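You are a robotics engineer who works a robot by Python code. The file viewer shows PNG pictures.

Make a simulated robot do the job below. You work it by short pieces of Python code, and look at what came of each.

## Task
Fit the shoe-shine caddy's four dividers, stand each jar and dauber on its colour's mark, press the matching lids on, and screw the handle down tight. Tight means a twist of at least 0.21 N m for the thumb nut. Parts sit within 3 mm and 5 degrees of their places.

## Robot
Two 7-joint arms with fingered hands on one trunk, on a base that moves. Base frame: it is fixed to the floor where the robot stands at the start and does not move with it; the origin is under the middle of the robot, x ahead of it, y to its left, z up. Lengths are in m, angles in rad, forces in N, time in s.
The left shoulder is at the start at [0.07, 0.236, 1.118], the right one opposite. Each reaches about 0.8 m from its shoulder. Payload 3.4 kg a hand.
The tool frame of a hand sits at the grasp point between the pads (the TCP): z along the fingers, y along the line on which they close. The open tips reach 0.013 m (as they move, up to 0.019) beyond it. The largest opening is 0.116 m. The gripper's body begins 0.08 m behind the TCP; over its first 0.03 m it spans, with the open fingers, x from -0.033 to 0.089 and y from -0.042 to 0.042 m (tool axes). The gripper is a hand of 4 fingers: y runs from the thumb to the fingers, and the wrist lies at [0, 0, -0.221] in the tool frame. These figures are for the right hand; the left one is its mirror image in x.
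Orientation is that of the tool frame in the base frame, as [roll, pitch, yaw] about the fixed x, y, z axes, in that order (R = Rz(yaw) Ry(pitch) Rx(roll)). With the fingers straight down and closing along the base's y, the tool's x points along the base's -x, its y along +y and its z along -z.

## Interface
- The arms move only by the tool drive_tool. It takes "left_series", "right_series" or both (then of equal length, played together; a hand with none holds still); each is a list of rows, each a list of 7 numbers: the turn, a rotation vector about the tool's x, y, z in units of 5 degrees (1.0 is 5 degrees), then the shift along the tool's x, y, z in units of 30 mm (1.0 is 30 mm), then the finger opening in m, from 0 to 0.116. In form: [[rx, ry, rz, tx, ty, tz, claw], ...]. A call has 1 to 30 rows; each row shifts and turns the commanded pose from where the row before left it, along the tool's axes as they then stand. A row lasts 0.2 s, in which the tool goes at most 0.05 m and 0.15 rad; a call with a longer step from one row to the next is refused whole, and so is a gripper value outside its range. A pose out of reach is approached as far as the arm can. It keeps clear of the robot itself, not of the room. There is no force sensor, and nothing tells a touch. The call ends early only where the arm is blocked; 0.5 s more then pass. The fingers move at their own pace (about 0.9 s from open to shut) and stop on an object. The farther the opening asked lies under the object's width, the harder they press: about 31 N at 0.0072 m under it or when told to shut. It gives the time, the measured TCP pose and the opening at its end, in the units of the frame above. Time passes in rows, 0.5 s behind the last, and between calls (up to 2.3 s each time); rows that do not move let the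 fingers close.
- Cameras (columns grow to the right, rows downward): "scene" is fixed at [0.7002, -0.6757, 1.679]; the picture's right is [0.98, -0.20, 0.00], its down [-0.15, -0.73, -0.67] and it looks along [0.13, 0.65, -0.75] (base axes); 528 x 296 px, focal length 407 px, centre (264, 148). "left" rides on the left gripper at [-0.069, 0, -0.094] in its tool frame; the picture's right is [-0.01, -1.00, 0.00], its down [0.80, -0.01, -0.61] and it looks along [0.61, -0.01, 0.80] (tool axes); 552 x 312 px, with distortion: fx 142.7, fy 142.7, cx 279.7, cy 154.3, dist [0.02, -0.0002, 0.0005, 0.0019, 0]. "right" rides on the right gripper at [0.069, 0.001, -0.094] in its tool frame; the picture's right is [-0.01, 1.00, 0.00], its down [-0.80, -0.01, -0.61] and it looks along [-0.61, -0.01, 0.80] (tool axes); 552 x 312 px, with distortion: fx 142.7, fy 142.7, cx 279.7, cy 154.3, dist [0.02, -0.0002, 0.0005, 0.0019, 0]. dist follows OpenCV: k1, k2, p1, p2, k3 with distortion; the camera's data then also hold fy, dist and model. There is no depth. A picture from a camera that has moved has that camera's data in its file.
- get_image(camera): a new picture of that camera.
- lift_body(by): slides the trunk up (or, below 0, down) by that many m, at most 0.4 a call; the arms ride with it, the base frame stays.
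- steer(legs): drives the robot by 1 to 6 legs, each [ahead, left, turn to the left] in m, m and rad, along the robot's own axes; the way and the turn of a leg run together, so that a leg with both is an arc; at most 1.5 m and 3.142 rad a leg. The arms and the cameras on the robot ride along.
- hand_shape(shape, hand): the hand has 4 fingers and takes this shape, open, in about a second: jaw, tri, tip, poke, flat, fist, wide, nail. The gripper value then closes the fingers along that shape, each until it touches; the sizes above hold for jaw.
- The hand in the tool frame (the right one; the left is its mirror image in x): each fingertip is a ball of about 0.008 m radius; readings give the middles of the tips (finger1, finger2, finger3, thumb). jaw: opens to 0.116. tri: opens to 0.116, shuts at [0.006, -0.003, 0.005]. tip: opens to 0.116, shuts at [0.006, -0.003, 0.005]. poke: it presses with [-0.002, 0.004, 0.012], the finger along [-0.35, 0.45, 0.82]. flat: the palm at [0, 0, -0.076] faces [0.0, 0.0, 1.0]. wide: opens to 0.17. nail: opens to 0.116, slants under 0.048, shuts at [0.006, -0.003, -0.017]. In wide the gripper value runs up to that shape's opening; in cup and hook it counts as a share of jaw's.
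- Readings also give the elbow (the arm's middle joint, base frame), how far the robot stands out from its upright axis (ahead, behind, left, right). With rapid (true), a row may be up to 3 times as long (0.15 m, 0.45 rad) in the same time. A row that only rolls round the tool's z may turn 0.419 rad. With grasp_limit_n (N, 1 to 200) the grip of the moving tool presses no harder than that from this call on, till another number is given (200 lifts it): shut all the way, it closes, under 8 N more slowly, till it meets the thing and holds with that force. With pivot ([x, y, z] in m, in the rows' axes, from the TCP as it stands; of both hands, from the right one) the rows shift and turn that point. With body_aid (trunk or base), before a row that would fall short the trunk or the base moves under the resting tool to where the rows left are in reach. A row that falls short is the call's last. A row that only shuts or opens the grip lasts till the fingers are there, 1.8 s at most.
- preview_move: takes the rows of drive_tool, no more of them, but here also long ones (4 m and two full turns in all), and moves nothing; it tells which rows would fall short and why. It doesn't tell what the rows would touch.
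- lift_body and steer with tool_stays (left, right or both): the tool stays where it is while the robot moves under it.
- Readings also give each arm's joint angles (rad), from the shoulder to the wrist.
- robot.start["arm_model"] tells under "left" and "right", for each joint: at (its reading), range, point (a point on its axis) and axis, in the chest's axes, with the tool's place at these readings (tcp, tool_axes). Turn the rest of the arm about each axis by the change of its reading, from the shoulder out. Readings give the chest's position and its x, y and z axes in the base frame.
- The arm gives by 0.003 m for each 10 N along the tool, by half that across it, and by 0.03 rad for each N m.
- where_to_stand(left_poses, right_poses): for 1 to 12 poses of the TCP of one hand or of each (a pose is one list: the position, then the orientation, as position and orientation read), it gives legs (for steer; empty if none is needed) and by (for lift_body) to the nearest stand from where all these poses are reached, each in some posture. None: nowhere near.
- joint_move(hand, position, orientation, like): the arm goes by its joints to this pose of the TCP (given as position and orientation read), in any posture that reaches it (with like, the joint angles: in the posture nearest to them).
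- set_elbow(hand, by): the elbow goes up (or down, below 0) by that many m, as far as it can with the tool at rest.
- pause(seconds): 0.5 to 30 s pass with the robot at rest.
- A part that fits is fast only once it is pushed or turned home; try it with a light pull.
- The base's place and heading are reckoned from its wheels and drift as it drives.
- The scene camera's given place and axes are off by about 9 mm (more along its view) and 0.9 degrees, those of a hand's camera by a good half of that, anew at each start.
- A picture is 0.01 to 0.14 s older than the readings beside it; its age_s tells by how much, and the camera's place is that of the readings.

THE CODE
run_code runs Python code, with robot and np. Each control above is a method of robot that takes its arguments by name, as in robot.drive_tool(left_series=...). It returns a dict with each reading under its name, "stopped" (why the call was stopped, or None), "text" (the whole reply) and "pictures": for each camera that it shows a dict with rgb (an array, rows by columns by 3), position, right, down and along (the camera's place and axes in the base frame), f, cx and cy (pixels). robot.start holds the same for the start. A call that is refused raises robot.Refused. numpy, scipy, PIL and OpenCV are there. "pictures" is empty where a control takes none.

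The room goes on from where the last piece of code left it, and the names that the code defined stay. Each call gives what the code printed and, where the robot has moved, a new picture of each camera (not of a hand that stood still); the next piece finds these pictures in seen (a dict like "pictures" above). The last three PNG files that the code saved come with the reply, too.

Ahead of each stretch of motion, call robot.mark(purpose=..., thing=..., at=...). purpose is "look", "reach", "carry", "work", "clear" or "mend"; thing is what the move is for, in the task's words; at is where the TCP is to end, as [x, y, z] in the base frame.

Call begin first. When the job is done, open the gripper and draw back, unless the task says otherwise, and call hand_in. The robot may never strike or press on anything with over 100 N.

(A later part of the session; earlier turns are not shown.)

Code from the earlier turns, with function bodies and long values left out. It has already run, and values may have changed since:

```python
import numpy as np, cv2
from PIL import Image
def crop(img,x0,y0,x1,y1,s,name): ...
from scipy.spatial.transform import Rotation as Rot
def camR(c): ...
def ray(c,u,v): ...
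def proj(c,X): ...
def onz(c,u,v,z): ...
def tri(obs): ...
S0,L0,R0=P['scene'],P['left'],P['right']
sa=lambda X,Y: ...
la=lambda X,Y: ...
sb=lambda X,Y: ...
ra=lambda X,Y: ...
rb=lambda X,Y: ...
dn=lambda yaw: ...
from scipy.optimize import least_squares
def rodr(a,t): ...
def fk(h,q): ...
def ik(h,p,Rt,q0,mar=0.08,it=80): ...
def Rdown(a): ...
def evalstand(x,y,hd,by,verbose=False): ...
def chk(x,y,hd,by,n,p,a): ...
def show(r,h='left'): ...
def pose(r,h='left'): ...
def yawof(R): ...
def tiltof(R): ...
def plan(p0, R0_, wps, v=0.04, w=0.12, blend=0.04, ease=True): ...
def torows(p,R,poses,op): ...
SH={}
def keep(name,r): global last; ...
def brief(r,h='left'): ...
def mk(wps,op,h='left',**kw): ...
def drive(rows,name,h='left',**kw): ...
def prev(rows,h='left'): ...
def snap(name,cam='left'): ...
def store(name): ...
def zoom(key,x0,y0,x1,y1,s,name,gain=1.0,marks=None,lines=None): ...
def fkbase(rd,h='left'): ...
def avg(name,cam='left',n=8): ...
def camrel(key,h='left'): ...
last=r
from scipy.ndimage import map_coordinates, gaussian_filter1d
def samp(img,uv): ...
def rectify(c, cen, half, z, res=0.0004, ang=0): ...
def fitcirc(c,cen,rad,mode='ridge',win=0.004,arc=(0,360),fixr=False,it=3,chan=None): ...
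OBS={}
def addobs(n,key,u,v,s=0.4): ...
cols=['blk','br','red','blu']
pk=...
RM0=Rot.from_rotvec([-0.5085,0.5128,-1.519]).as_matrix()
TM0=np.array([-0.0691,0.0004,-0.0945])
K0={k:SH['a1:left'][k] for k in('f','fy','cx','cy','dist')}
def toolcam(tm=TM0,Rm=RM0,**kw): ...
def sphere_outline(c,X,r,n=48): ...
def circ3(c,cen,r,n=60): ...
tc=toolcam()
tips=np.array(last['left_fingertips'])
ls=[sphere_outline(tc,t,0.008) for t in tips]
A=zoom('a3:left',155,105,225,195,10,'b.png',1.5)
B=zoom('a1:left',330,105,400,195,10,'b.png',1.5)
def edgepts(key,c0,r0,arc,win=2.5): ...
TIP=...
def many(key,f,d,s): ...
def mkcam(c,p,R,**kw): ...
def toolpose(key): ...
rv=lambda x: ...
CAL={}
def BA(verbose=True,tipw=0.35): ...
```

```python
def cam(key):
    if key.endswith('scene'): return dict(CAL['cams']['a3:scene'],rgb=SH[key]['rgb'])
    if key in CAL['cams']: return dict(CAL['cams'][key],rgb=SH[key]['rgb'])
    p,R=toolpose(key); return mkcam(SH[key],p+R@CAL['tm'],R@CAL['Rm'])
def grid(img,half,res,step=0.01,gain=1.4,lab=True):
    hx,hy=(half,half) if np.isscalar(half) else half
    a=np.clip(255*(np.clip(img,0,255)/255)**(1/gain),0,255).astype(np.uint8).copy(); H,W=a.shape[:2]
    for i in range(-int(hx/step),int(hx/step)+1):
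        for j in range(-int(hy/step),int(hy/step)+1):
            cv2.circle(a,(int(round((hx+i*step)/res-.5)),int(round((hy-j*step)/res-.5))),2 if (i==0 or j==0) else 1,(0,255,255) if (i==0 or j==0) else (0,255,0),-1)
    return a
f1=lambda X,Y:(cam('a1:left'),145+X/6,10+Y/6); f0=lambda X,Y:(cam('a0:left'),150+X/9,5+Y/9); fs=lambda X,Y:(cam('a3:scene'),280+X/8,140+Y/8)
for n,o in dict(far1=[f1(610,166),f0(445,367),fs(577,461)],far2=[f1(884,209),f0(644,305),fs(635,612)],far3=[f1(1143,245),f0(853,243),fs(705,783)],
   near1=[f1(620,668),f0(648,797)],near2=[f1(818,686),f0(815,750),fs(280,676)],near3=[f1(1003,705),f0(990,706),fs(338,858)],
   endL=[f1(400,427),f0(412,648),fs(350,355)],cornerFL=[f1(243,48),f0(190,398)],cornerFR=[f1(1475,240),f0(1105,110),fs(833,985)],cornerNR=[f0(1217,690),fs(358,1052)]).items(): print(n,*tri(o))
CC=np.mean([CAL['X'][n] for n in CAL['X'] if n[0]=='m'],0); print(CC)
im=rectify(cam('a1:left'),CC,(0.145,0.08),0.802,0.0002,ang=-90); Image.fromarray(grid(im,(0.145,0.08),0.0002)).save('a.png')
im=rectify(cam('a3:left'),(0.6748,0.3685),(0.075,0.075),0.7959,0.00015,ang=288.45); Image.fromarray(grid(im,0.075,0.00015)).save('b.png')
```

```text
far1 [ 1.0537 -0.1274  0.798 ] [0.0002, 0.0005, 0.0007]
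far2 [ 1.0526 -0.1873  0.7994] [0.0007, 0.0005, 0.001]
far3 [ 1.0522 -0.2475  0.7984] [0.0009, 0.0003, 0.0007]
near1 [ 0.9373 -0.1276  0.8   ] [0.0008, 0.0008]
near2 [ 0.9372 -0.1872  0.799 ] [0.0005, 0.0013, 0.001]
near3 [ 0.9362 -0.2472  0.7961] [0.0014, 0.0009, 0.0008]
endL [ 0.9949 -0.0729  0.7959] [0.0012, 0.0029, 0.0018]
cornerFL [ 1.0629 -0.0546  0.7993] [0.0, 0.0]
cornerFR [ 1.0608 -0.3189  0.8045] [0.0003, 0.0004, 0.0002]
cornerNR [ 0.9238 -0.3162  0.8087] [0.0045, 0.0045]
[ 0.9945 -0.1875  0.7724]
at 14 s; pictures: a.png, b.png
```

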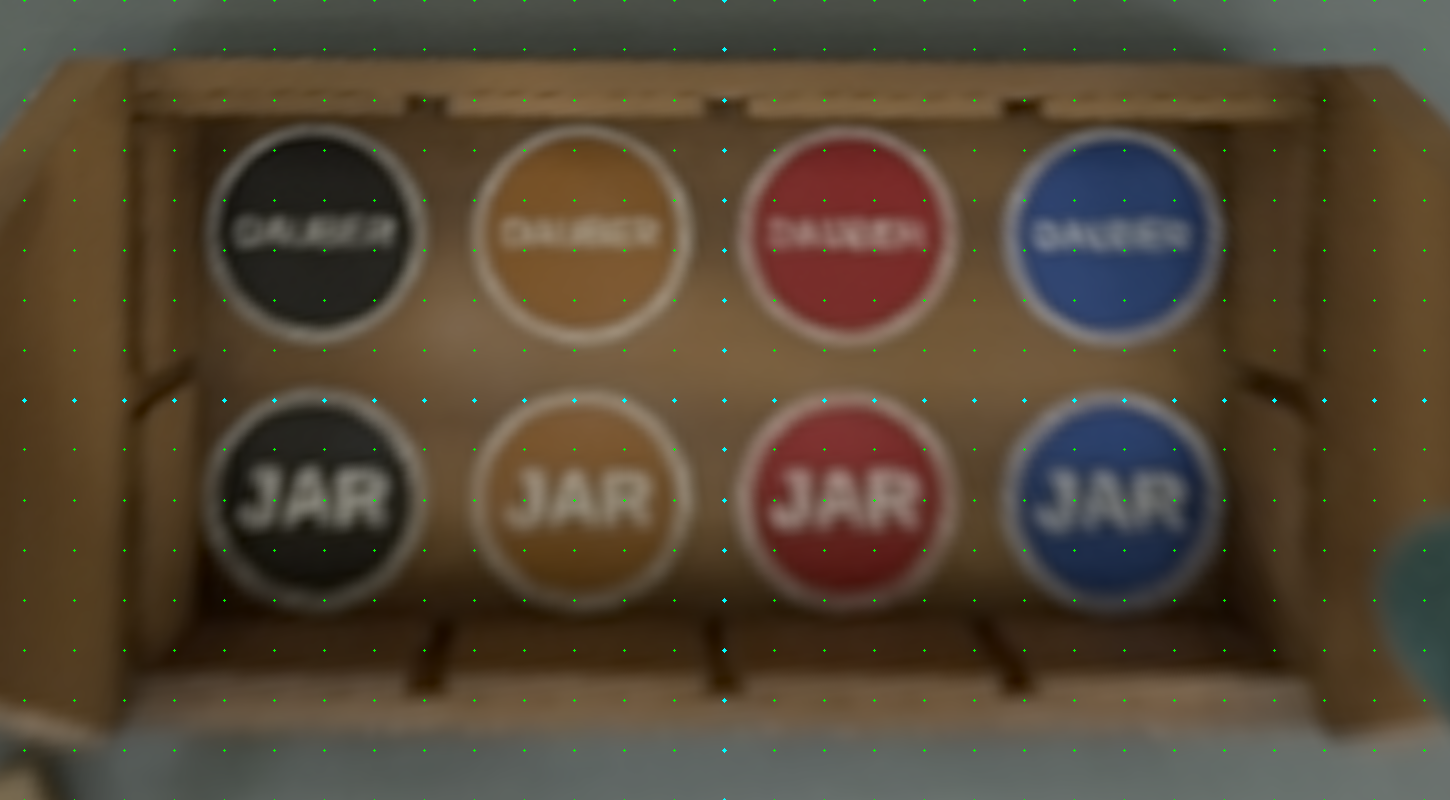

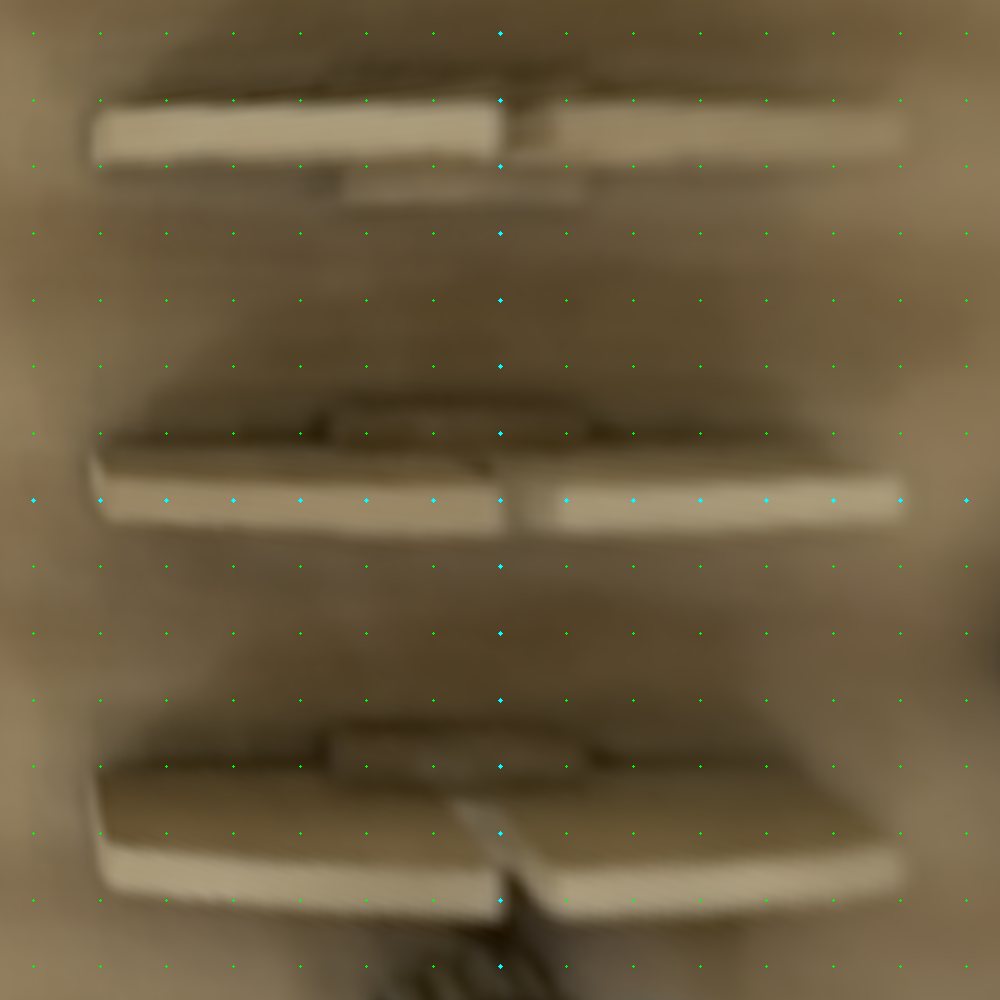

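```python
def mkfrom(key,wps,op,**kw):
    p,R=CAL['tp'][key] if key in CAL['tp'] else toolpose(key)
    return torows(p,R,plan(p,R,wps,**kw),op)
def shot(name,scene=True,n=8):
    avg(name,'left',n)
    if scene: avg(name,'scene',4)
    p,R=toolpose(name+':left'); print(name,'pose',p,'yaw %.2f'%yawof(R),'lean',np.round(tiltof(R),2),'tips',last['left_fingertips']); return p,R
YB=288.45
g=np.array([0.7268,0.3864,0.795])
rows=mkfrom('a3:left',[(g+[0,0,0.05],Rdown(YB)),(g,Rdown(YB))],0.028,v=0.022,blend=0.02)
robot.mark(purpose='reach',thing='first short divider',at=g.tolist())
r=drive(rows,'a4'); shot('a4')
zoom('a4:left',130,0,430,312,4,'a.png',1.3); zoom('a4:scene',140,20,260,130,9,'b.png',1.3)
```

```text
t 16.7 stop None p [0.7258 0.3835 0.7961] yaw 288.90 lean [0.07 0.08] w 0.0277 q [1.794, 2.033, -2.29, 1.049, -1.389, 1.07, -0.419] elb [0.5432, 0.1793, 1.1577] chest [0.4531, -0.3029, 1.2001]
a4 pose [0.7261 0.3837 0.796 ] yaw 288.90 lean [0.03 0.14] tips [[-0.0189, 0.0225, 0.0053], [0.0189, 0.0213, 0.0051], [0.0194, -0.0222, 0.0051], [-0.0198, -0.0219, 0.0056]]
at 17 s; pictures: scene, left, a.png, b.png
```

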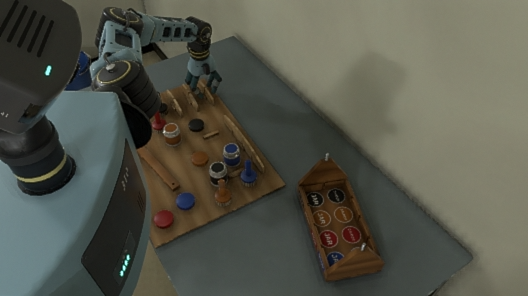

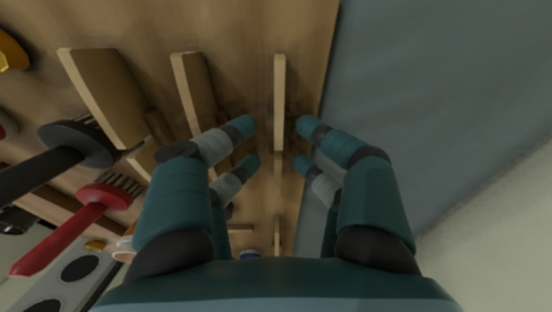

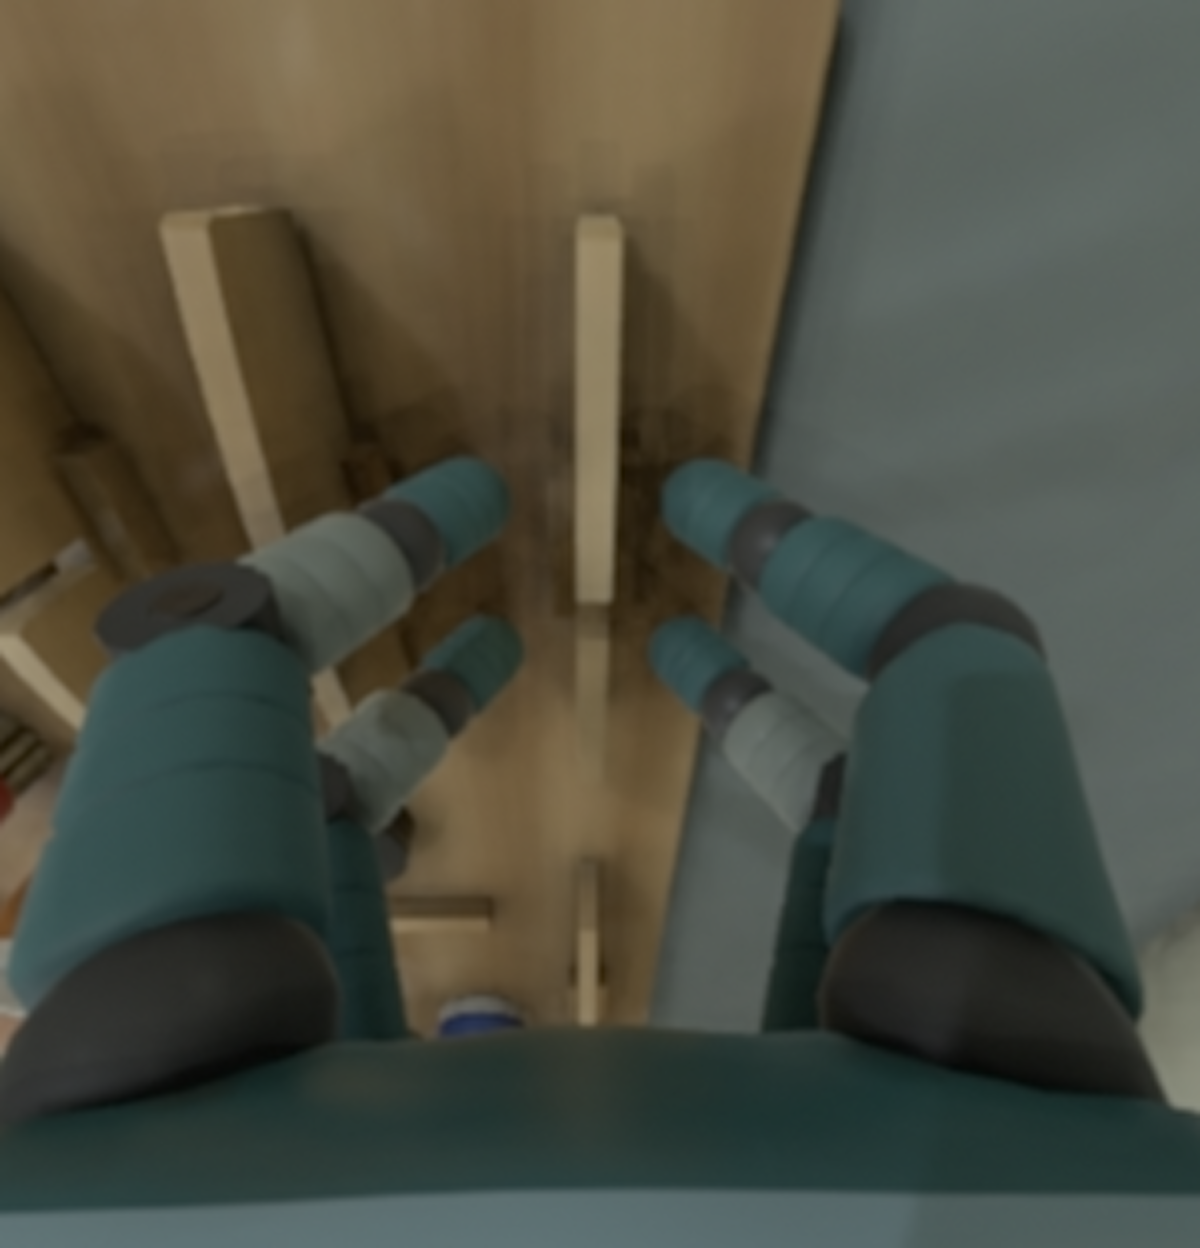

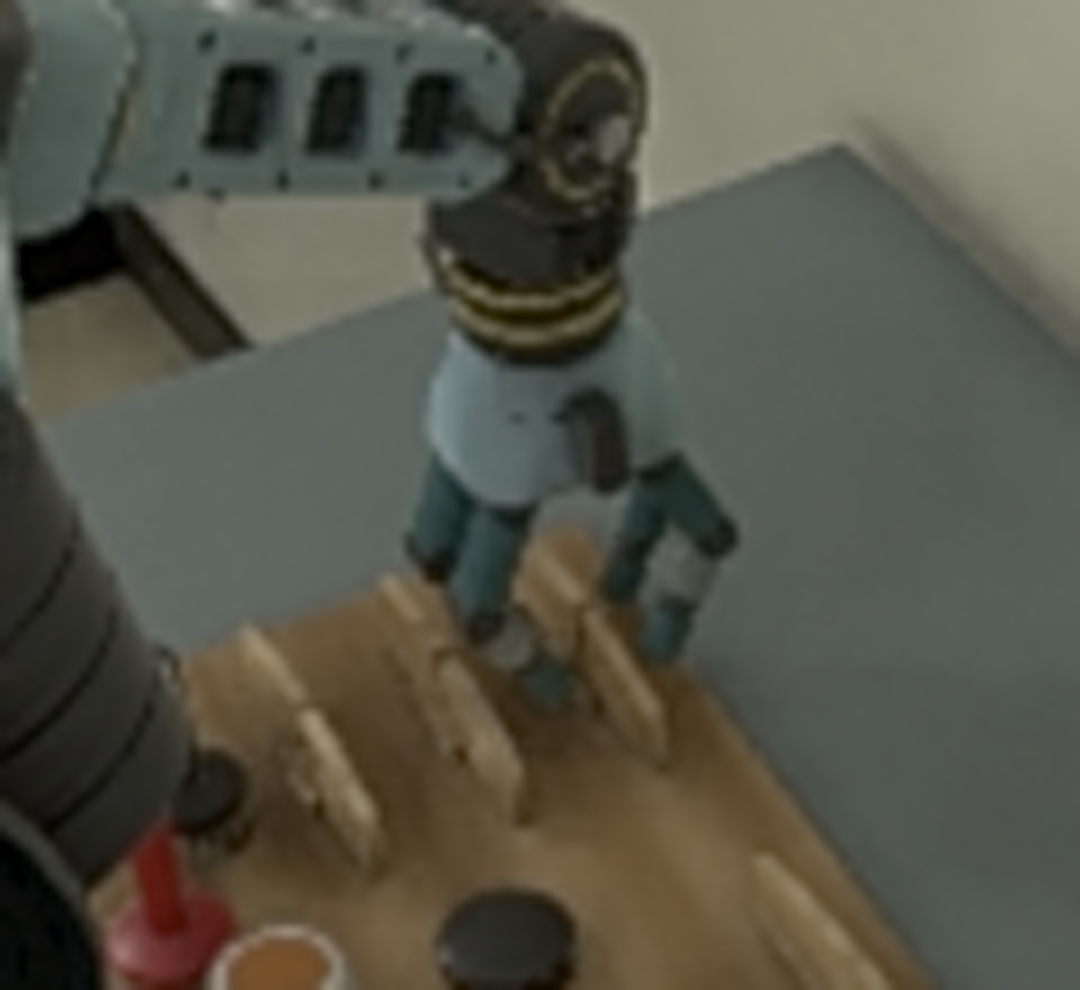

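```python
p,R=pose(SH['a0:left']['read']); cmd=(p,R)
seq=[('a0','a1',(0.985,-0.175,0.95),186),('a1','a2',(0.86,0.06,0.95),240),('a2','a3',(0.714,0.385,0.90),289.4),('a3','a4',g,YB)]
rd={k:pose(SH[k+':left']['read']) for k in('a0','a1','a2','a3','a4')}
for a,b,tp_,yw in seq:
    p0,R0_=rd[a] if a!='a3' else CAL['tp']['a3:left']
    cmd=(cmd[0]+cmd[1]@R0_.T@(np.array(tp_)-p0),cmd[1]@R0_.T@Rdown(yw)); pm,Rm_=toolpose(b+':left')
    print(b,'cmd',cmd[0],round(yawof(cmd[1]),2),tiltof(cmd[1]),' meas-cmd',pm-cmd[0],np.degrees(Rot.from_matrix(Rm_@cmd[1].T).as_rotvec()),' meas-target',pm-tp_)
zoom('a4:left',40,35,310,215,7,'a.png',1.3)
c=cam('a4:left'); 
im=rectify(c,g,(0.075,0.03),0.7959,0.0001,ang=YB); A=grid(im,(0.075,0.03),0.0001)
im=rectify(c,g,(0.075,0.03),0.8035,0.0001,ang=YB); B=grid(im,(0.075,0.03),0.0001); Image.fromarray(np.vstack([A,B])).save('b.png')
```

```text
a1 cmd [ 0.985 -0.175  0.95 ] 186.0 [-0.  0.]  meas-cmd [ 0.0021  0.0012 -0.0007] [-0.1732  0.1197 -0.2054]  meas-target [ 0.0021  0.0012 -0.0007]
a2 cmd [0.8579 0.0589 0.9517] 240.18 [0.0984 0.1597]  meas-cmd [0.0015 0.0024 0.0031] [-0.0575 -0.4014 -0.102 ]  meas-target [-0.0007  0.0013  0.0048]
a3 cmd [0.7118 0.3825 0.8982] 289.5 [-0.4287 -0.0004]  meas-cmd [-0.0013  0.0035 -0.0002] [-0.295   0.0631 -0.0797]  meas-target [-0.0035  0.0011 -0.002 ]
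a4 cmd [0.7282 0.3834 0.7952] 288.57 [0.0708 0.3161]  meas-cmd [-0.0021  0.0003  0.0009] [-0.1775  0.0392  0.3334]  meas-target [-0.0007 -0.0027  0.001 ]
at 17 s; pictures: a.png, b.png
```

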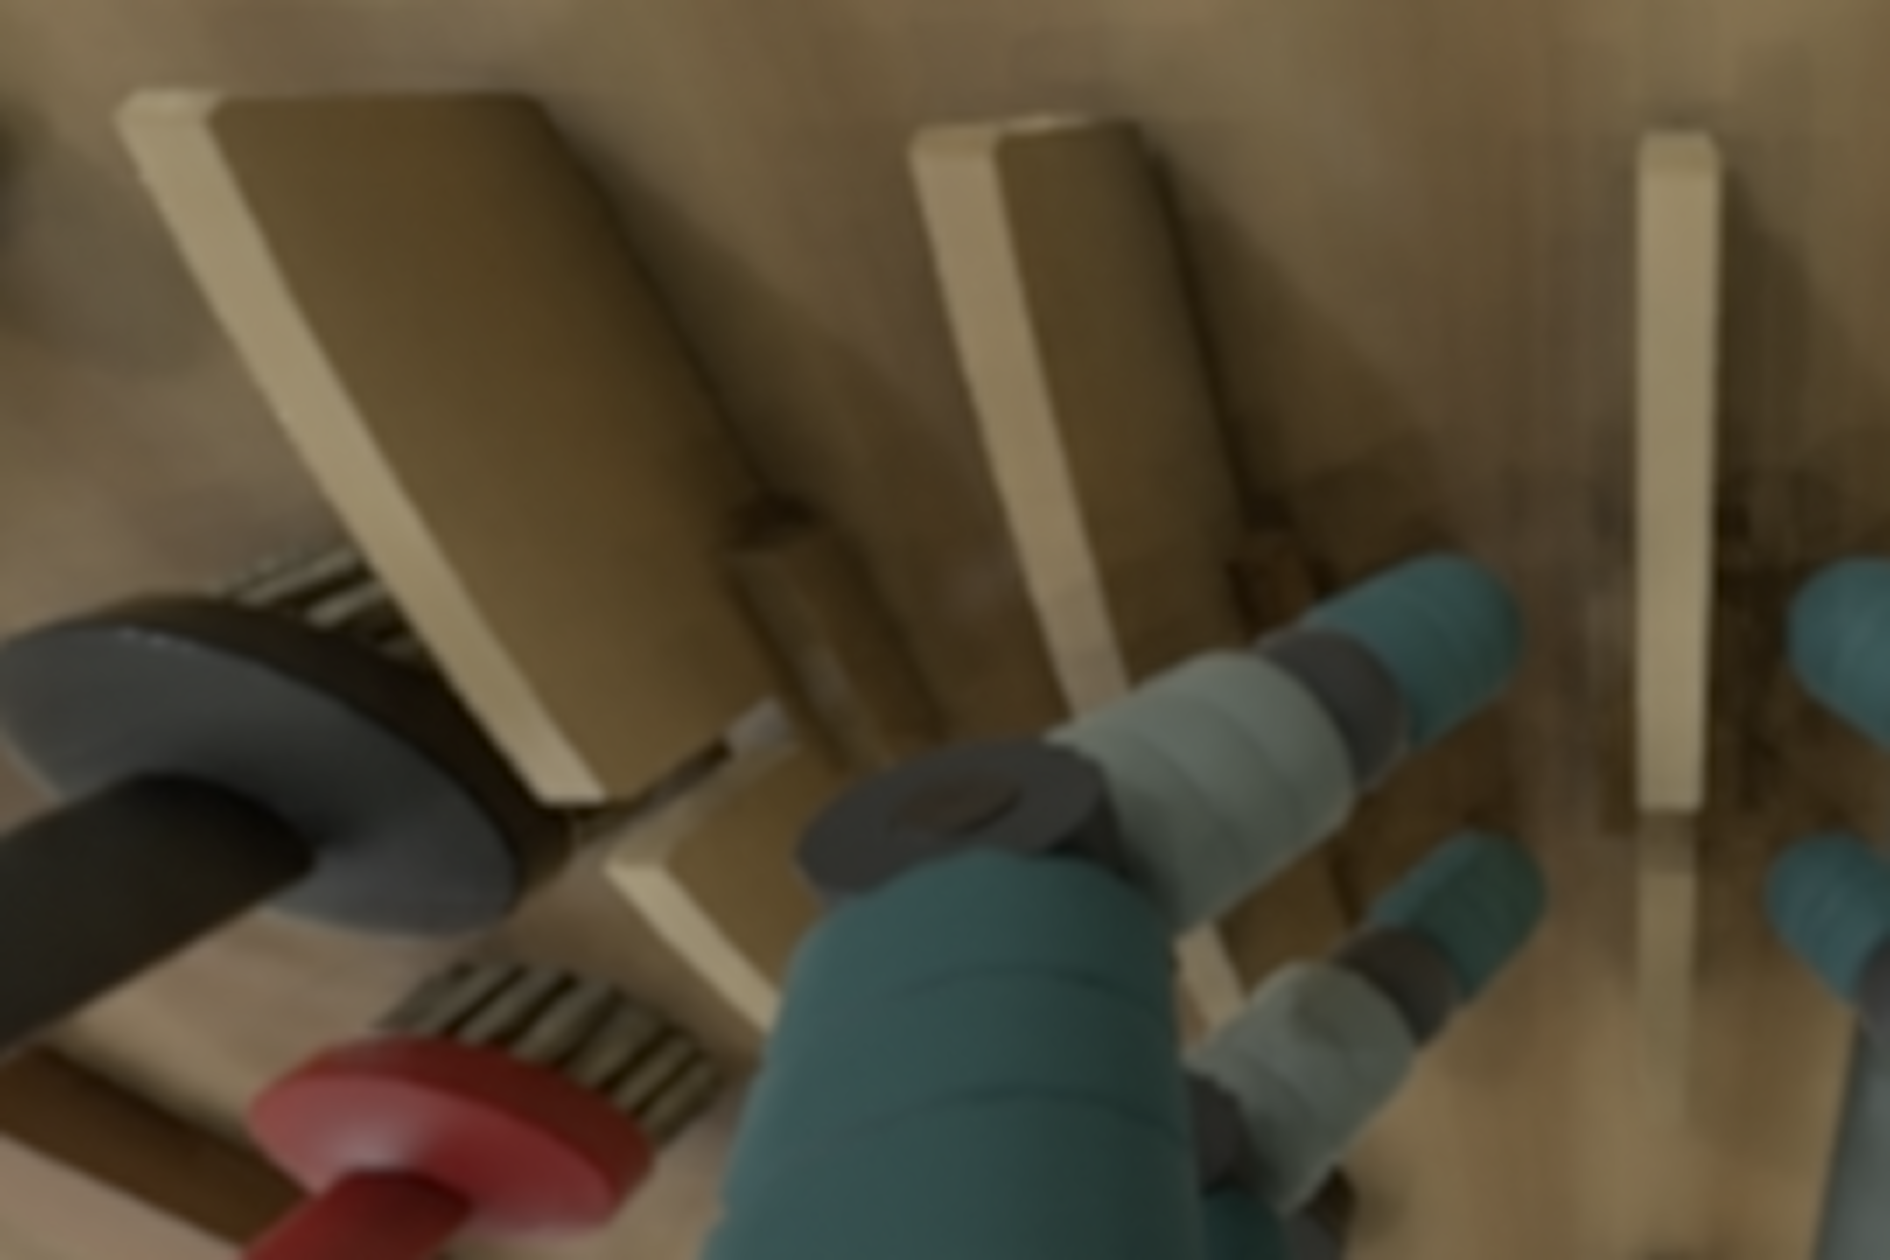

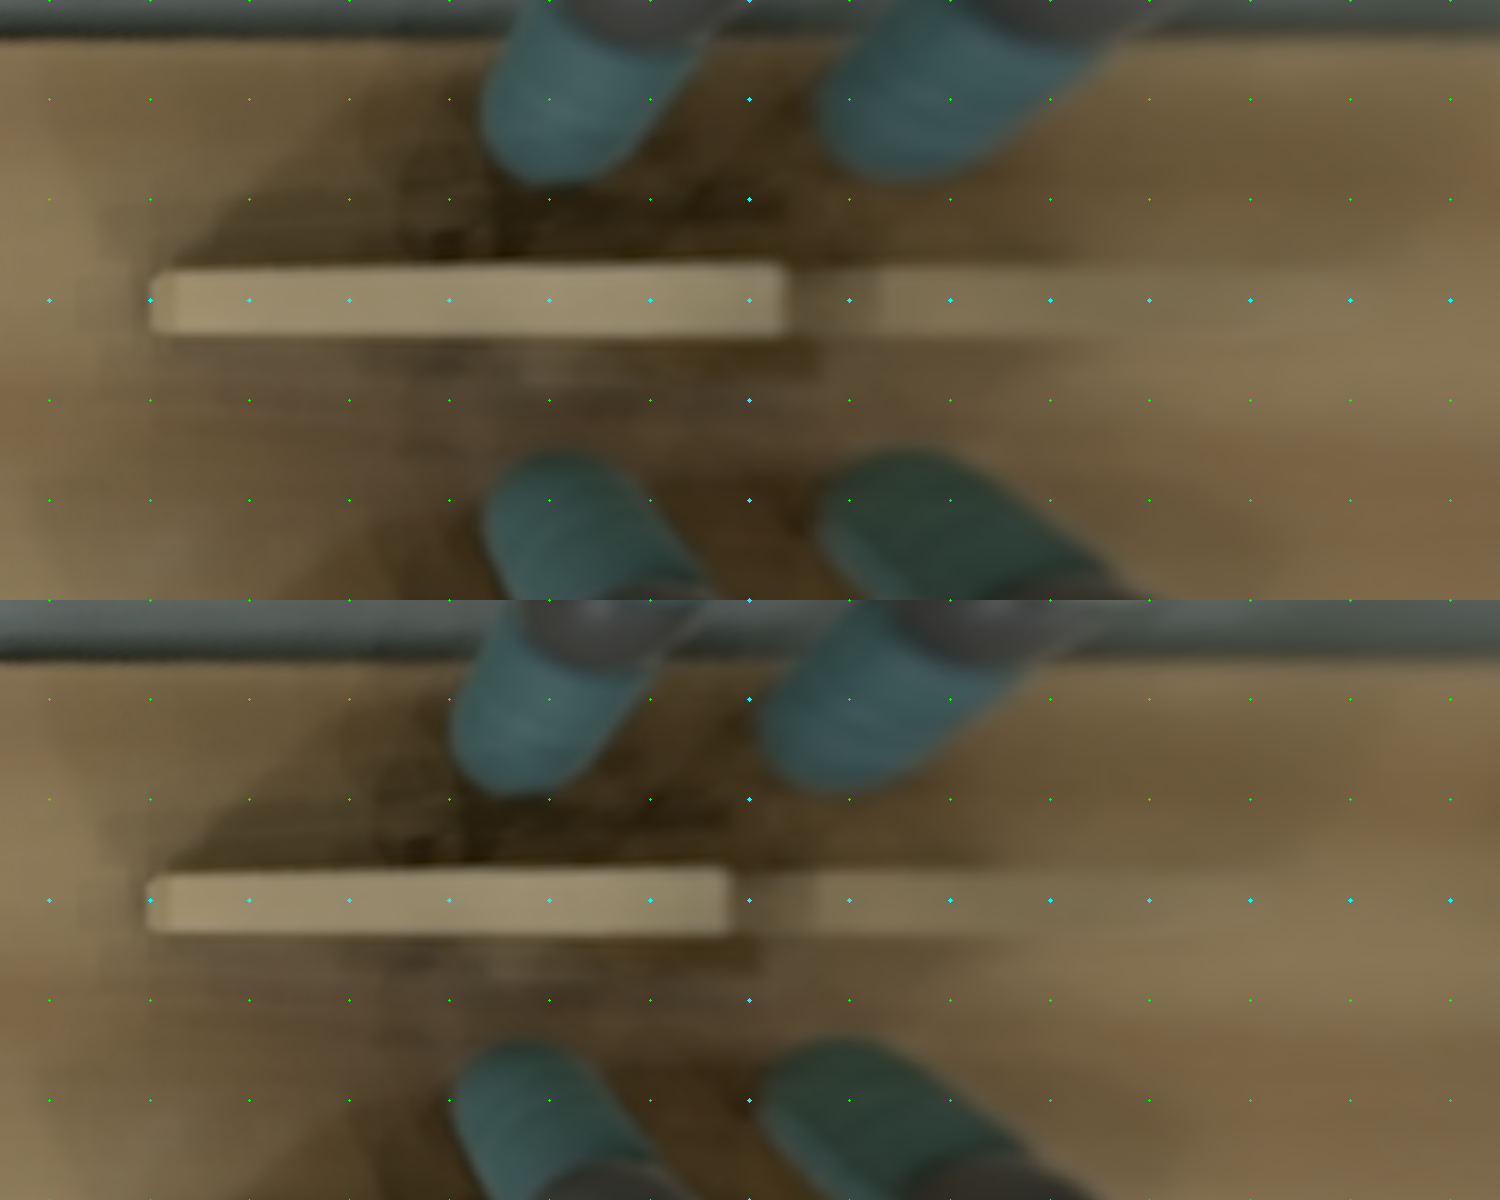

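```python
p,R=toolpose('a4:left')
rows=torows(p,R,[(g,Rdown(YB))],0.022)+[[0,0,0,0,0,0,0.0]]
robot.mark(purpose='reach',thing='first short divider',at=g.tolist())
r=drive(rows,'a5'); shot('a5')
zoom('a5:left',130,0,430,312,4,'a.png',1.3); zoom('a5:scene',140,20,260,130,9,'b.png',1.3)
c=cam('a5:left')
im=rectify(c,g,(0.075,0.03),0.7959,0.0001,ang=YB); A=grid(im,(0.075,0.03),0.0001); Image.fromarray(A).save('c.png')
```

```text
t 18.4 stop None p [0.7264 0.3871 0.7939] yaw 288.44 lean [-0.1   0.21] w 0.0048 q [1.815, 2.018, -2.314, 1.019, -1.377, 1.072, -0.442] elb [0.5508, 0.1794, 1.1575] chest [0.453, -0.3028, 1.2001]
a5 pose [0.7273 0.3873 0.7949] yaw 288.39 lean [-0.08  0.16] tips [[-0.0188, 0.0085, 0.0053], [0.0191, 0.0086, 0.0042], [0.0189, -0.0068, 0.003], [-0.0194, -0.0067, 0.003]]
at 18 s; pictures: scene, left, a.png, b.png, c.png
```

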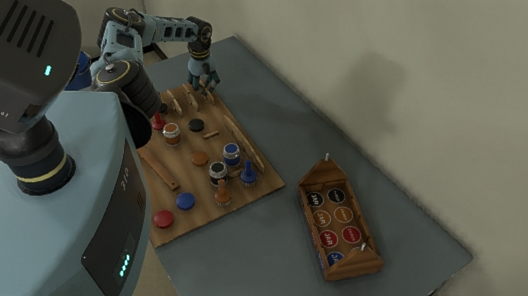

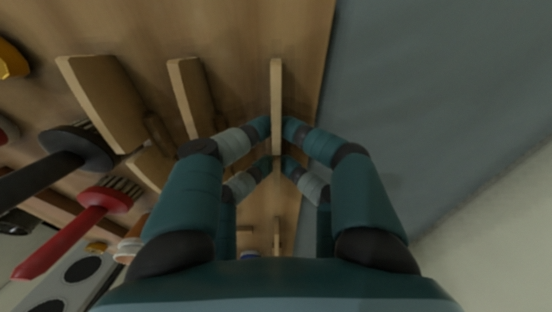

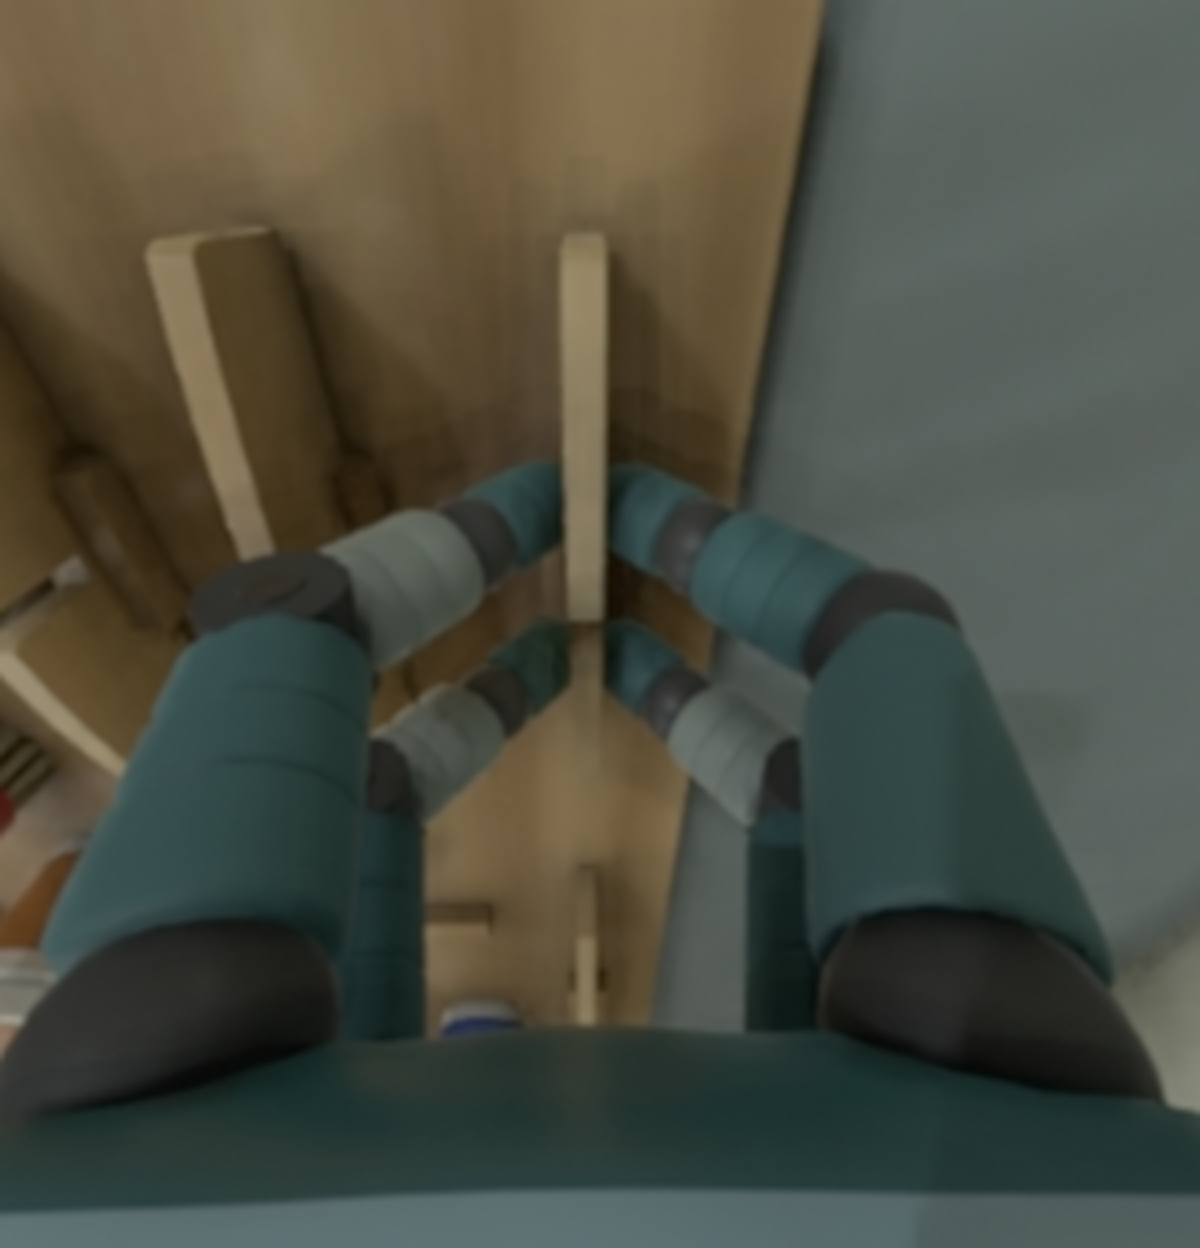

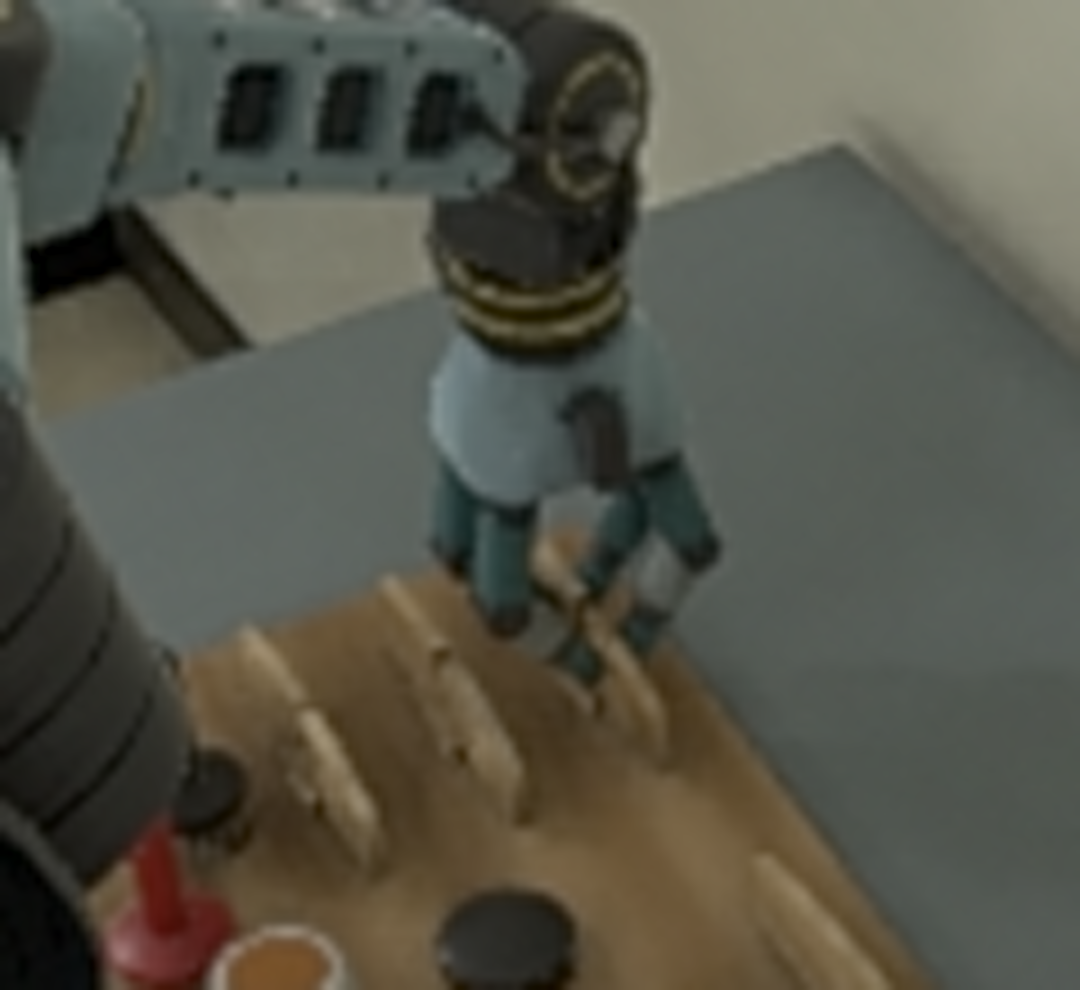

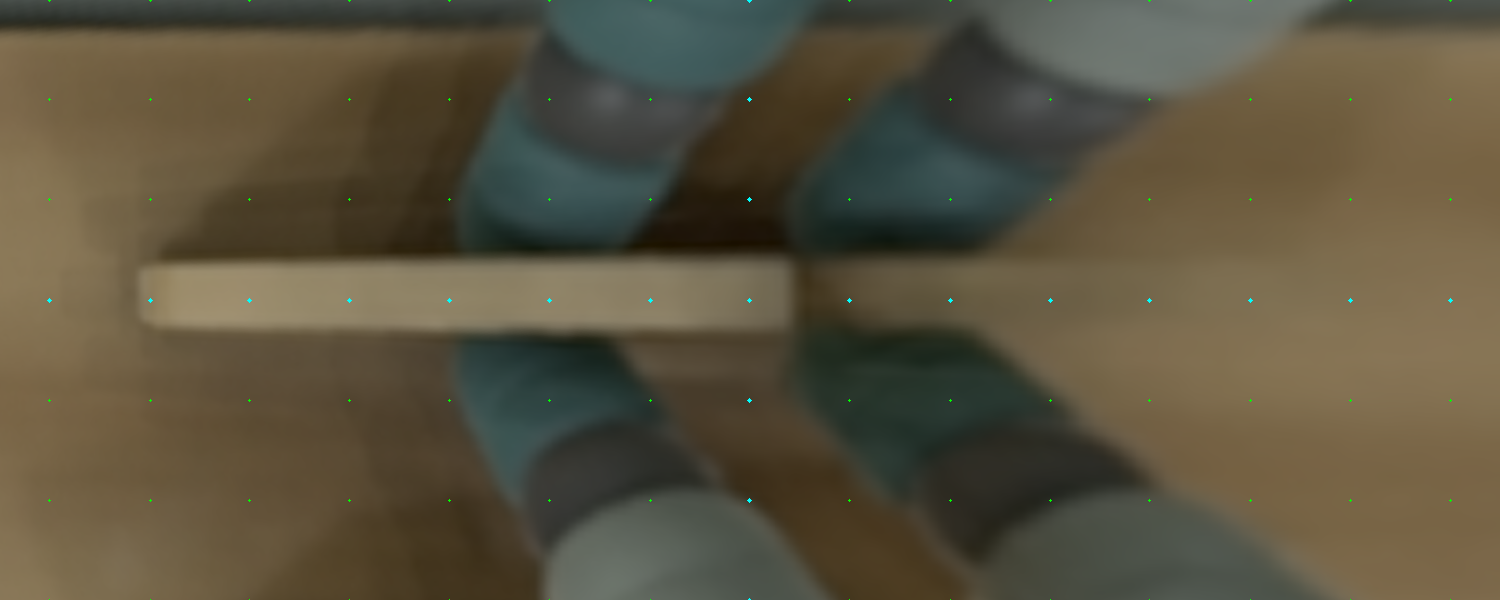

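```python
def apply(cmd,rows):
    p,R=cmd
    for w in rows:
        p=p+R@np.array(w[3:6])*0.03; R=R@rv(np.array(w[:3])*np.radians(5))
    return p,R
CMD=apply(cmd,rows); ERR=[]
def drive(rows,name,h='left',**kw):
    global CMD
    assert len(rows)<=30,len(rows)
    r=robot.drive_tool(**{h+'_series':rows},**kw); keep(name,r); brief(r,h)
    if h=='left':
        CMD=apply(CMD,rows); p,R=pose(r); e=p-CMD[0]; er=np.degrees(Rot.from_matrix(R@CMD[1].T).as_rotvec()); ERR.append((name,p,e,er)); print('   meas-cmd',np.round(e*1000,1),np.round(er,2))
    return r
def mkc(wps,op,err=(0,0,0),erot=(0,0,0),**kw):
    # rows from the tracked aim; err/erot: the tracking error expected at the end (m, deg)
    w2=[(np.array(p)-np.array(err),rv(-np.radians(erot))@R) for p,R in wps]
    return torows(*CMD,plan(*CMD,w2,**kw),op)
p,R=toolpose('a5:left'); print(p-CMD[0])
YC=179.78
t=np.array([CC[0],CC[1],0.85])
up=torows(*CMD,plan(*CMD,[(CMD[0]+[0,0,0.024],CMD[1])],v=0.012,ease=False),0.0); c2=apply(CMD,up)
w=[(c2[0]+[0,0,0.10],CMD[1]),((0.90,0.10,0.965),Rdown(235)),(t+[-.002,-.001,0.115],Rdown(YC+.2)),(t+[-.002,-.001,0],Rdown(YC+.2))]
rows=up+torows(*c2,plan(*c2,w,v=0.045,w=0.135,blend=0.06),0.0); print(len(rows)); prev(rows)
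robot.mark(purpose='carry',thing='first short divider',at=t.tolist())
r=drive(rows,'b1'); shot('b1')
zoom('b1:left',100,0,460,260,4,'a.png',1.4); zoom('b1:scene',280,100,420,290,6,'b.png',1.3)
```

```text
[-0.0016  0.0011  0.0008]
23
preview: every row is in reach
left fingertips at the last pose, as now bent (base frame): [[1.012, -0.179, 0.847], [0.974, -0.179, 0.847], [0.974, -0.194, 0.848], [1.012, -0.194, 0.848]]
t 24.1 stop None p [ 0.9913 -0.1899  0.8532] yaw 180.09 lean [ 0.   -0.09] w 0.0048 q [1.347, 0.874, -1.646, 1.625, -1.733, 1.33, -0.55] elb [0.8108, 0.0437, 1.1518] chest [0.4552, -0.3047, 1.1959]
   meas-cmd [-1.2 -1.4  3.2] [-0.09 -0.    0.11]
b1 pose [ 0.9913 -0.1897  0.8529] yaw 180.06 lean [-0.   -0.05] tips [[-0.0188, 0.0085, 0.0053], [0.0188, 0.0074, 0.0039], [0.0189, -0.0068, 0.003], [-0.0194, -0.0067, 0.003]]
at 24 s; pictures: scene, left, a.png, b.png
```

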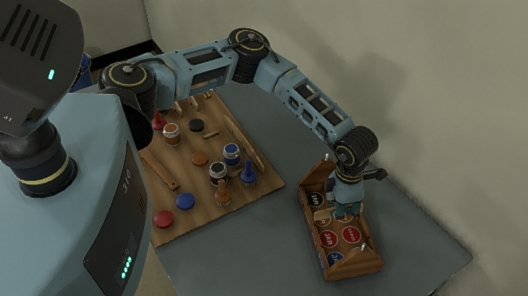

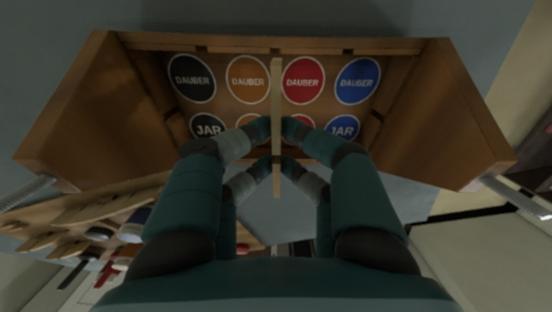

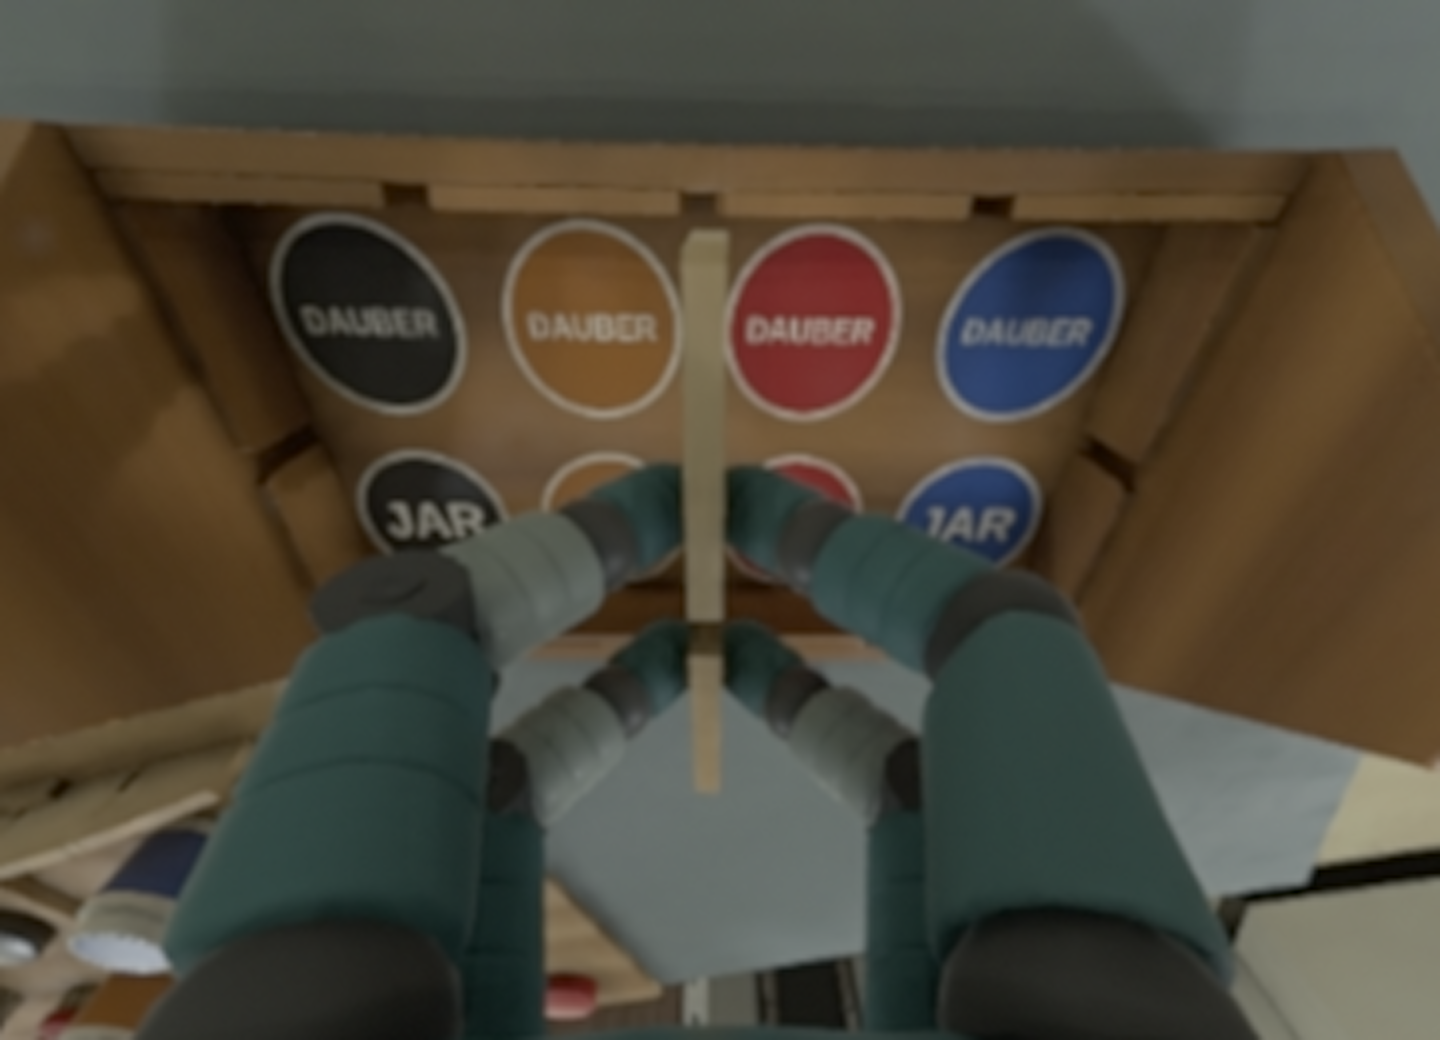

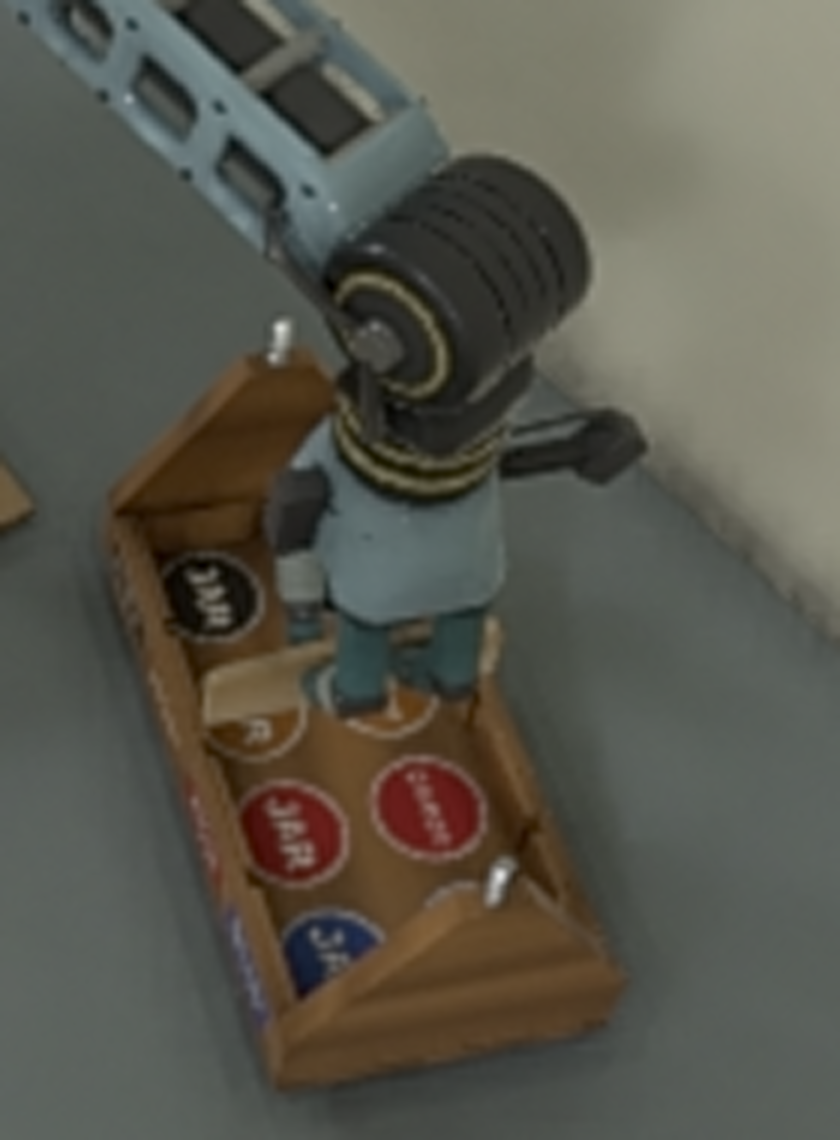

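```python
def ringobs(key,which,arcs={},s=0.15,add=True):
    c=cam(key); out={}
    for n in which:
        cen,rad,e,k=fitcirc(c,CAL['X'][n],0.0232,win=0.003,arc=arcs.get(n,(0,360)),fixr=n in arcs); out[n]=cen
        print(n,np.round((cen-CAL['X'][n])*1000,2),round(rad,5),round(e,5),k)
        if add: addobs(n,key,*proj(c,cen)[0],s*(2 if n in arcs else 1))
    return out
ringobs('b1:left',['mdblk','mdbr','mdred','mdblu','mjblk','mjblu'],dict(mjblk=(-60,130),mjblu=(-130,60)))
TIP+= [((-.019,.0219,.005),edgepts('a4:left',(246.3,124.8),10.6,(-110,50),2)),((-.019,-.0219,.005),edgepts('a4:left',(306.2,125),10.6,(130,290),2)),
       ((.019,.0219,.005),edgepts('a4:left',(251.7,162.5),8.7,(-120,40),2)),((.019,-.0219,.005),edgepts('a4:left',(301,162.8),8.7,(140,300),2))]
many('a4:left',lambda X,Y:(40+X/7,35+Y/7),dict(s1a=(160,118),s2a=(953,153),s3a=(1679,172)),0.8)
A=zoom('b1:left',185,25,365,75,10,'a.png',1.5)
A=zoom('b1:left',256,50,296,130,12,'b.png',1.5); B=zoom('b1:left',256,130,296,210,12,'b.png',1.5); C=zoom('a5:left',256,50,296,130,12,'b.png',1.5); Image.fromarray(np.hstack([A,B,C])).save('b.png')
zoom('a1:left',225,25,365,60,10,'c.png',1.5)
```

```text
mdblk [ 0.07 -0.87  0.  ] 0.02312 0.0001 72
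mdbr [ 0.03 -0.73  0.  ] 0.02319 0.0001 72
mdred [ 0.02 -0.46  0.  ] 0.02319 0.00011 72
mdblu [ 0.02 -0.39  0.  ] 0.02295 8e-05 72
mjblk [-0.   -0.66  0.  ] 0.0232 0.00015 37
mjblu [-0.27 -0.17  0.  ] 0.0232 0.00018 38
at 24 s; pictures: a.png, b.png, c.png
```

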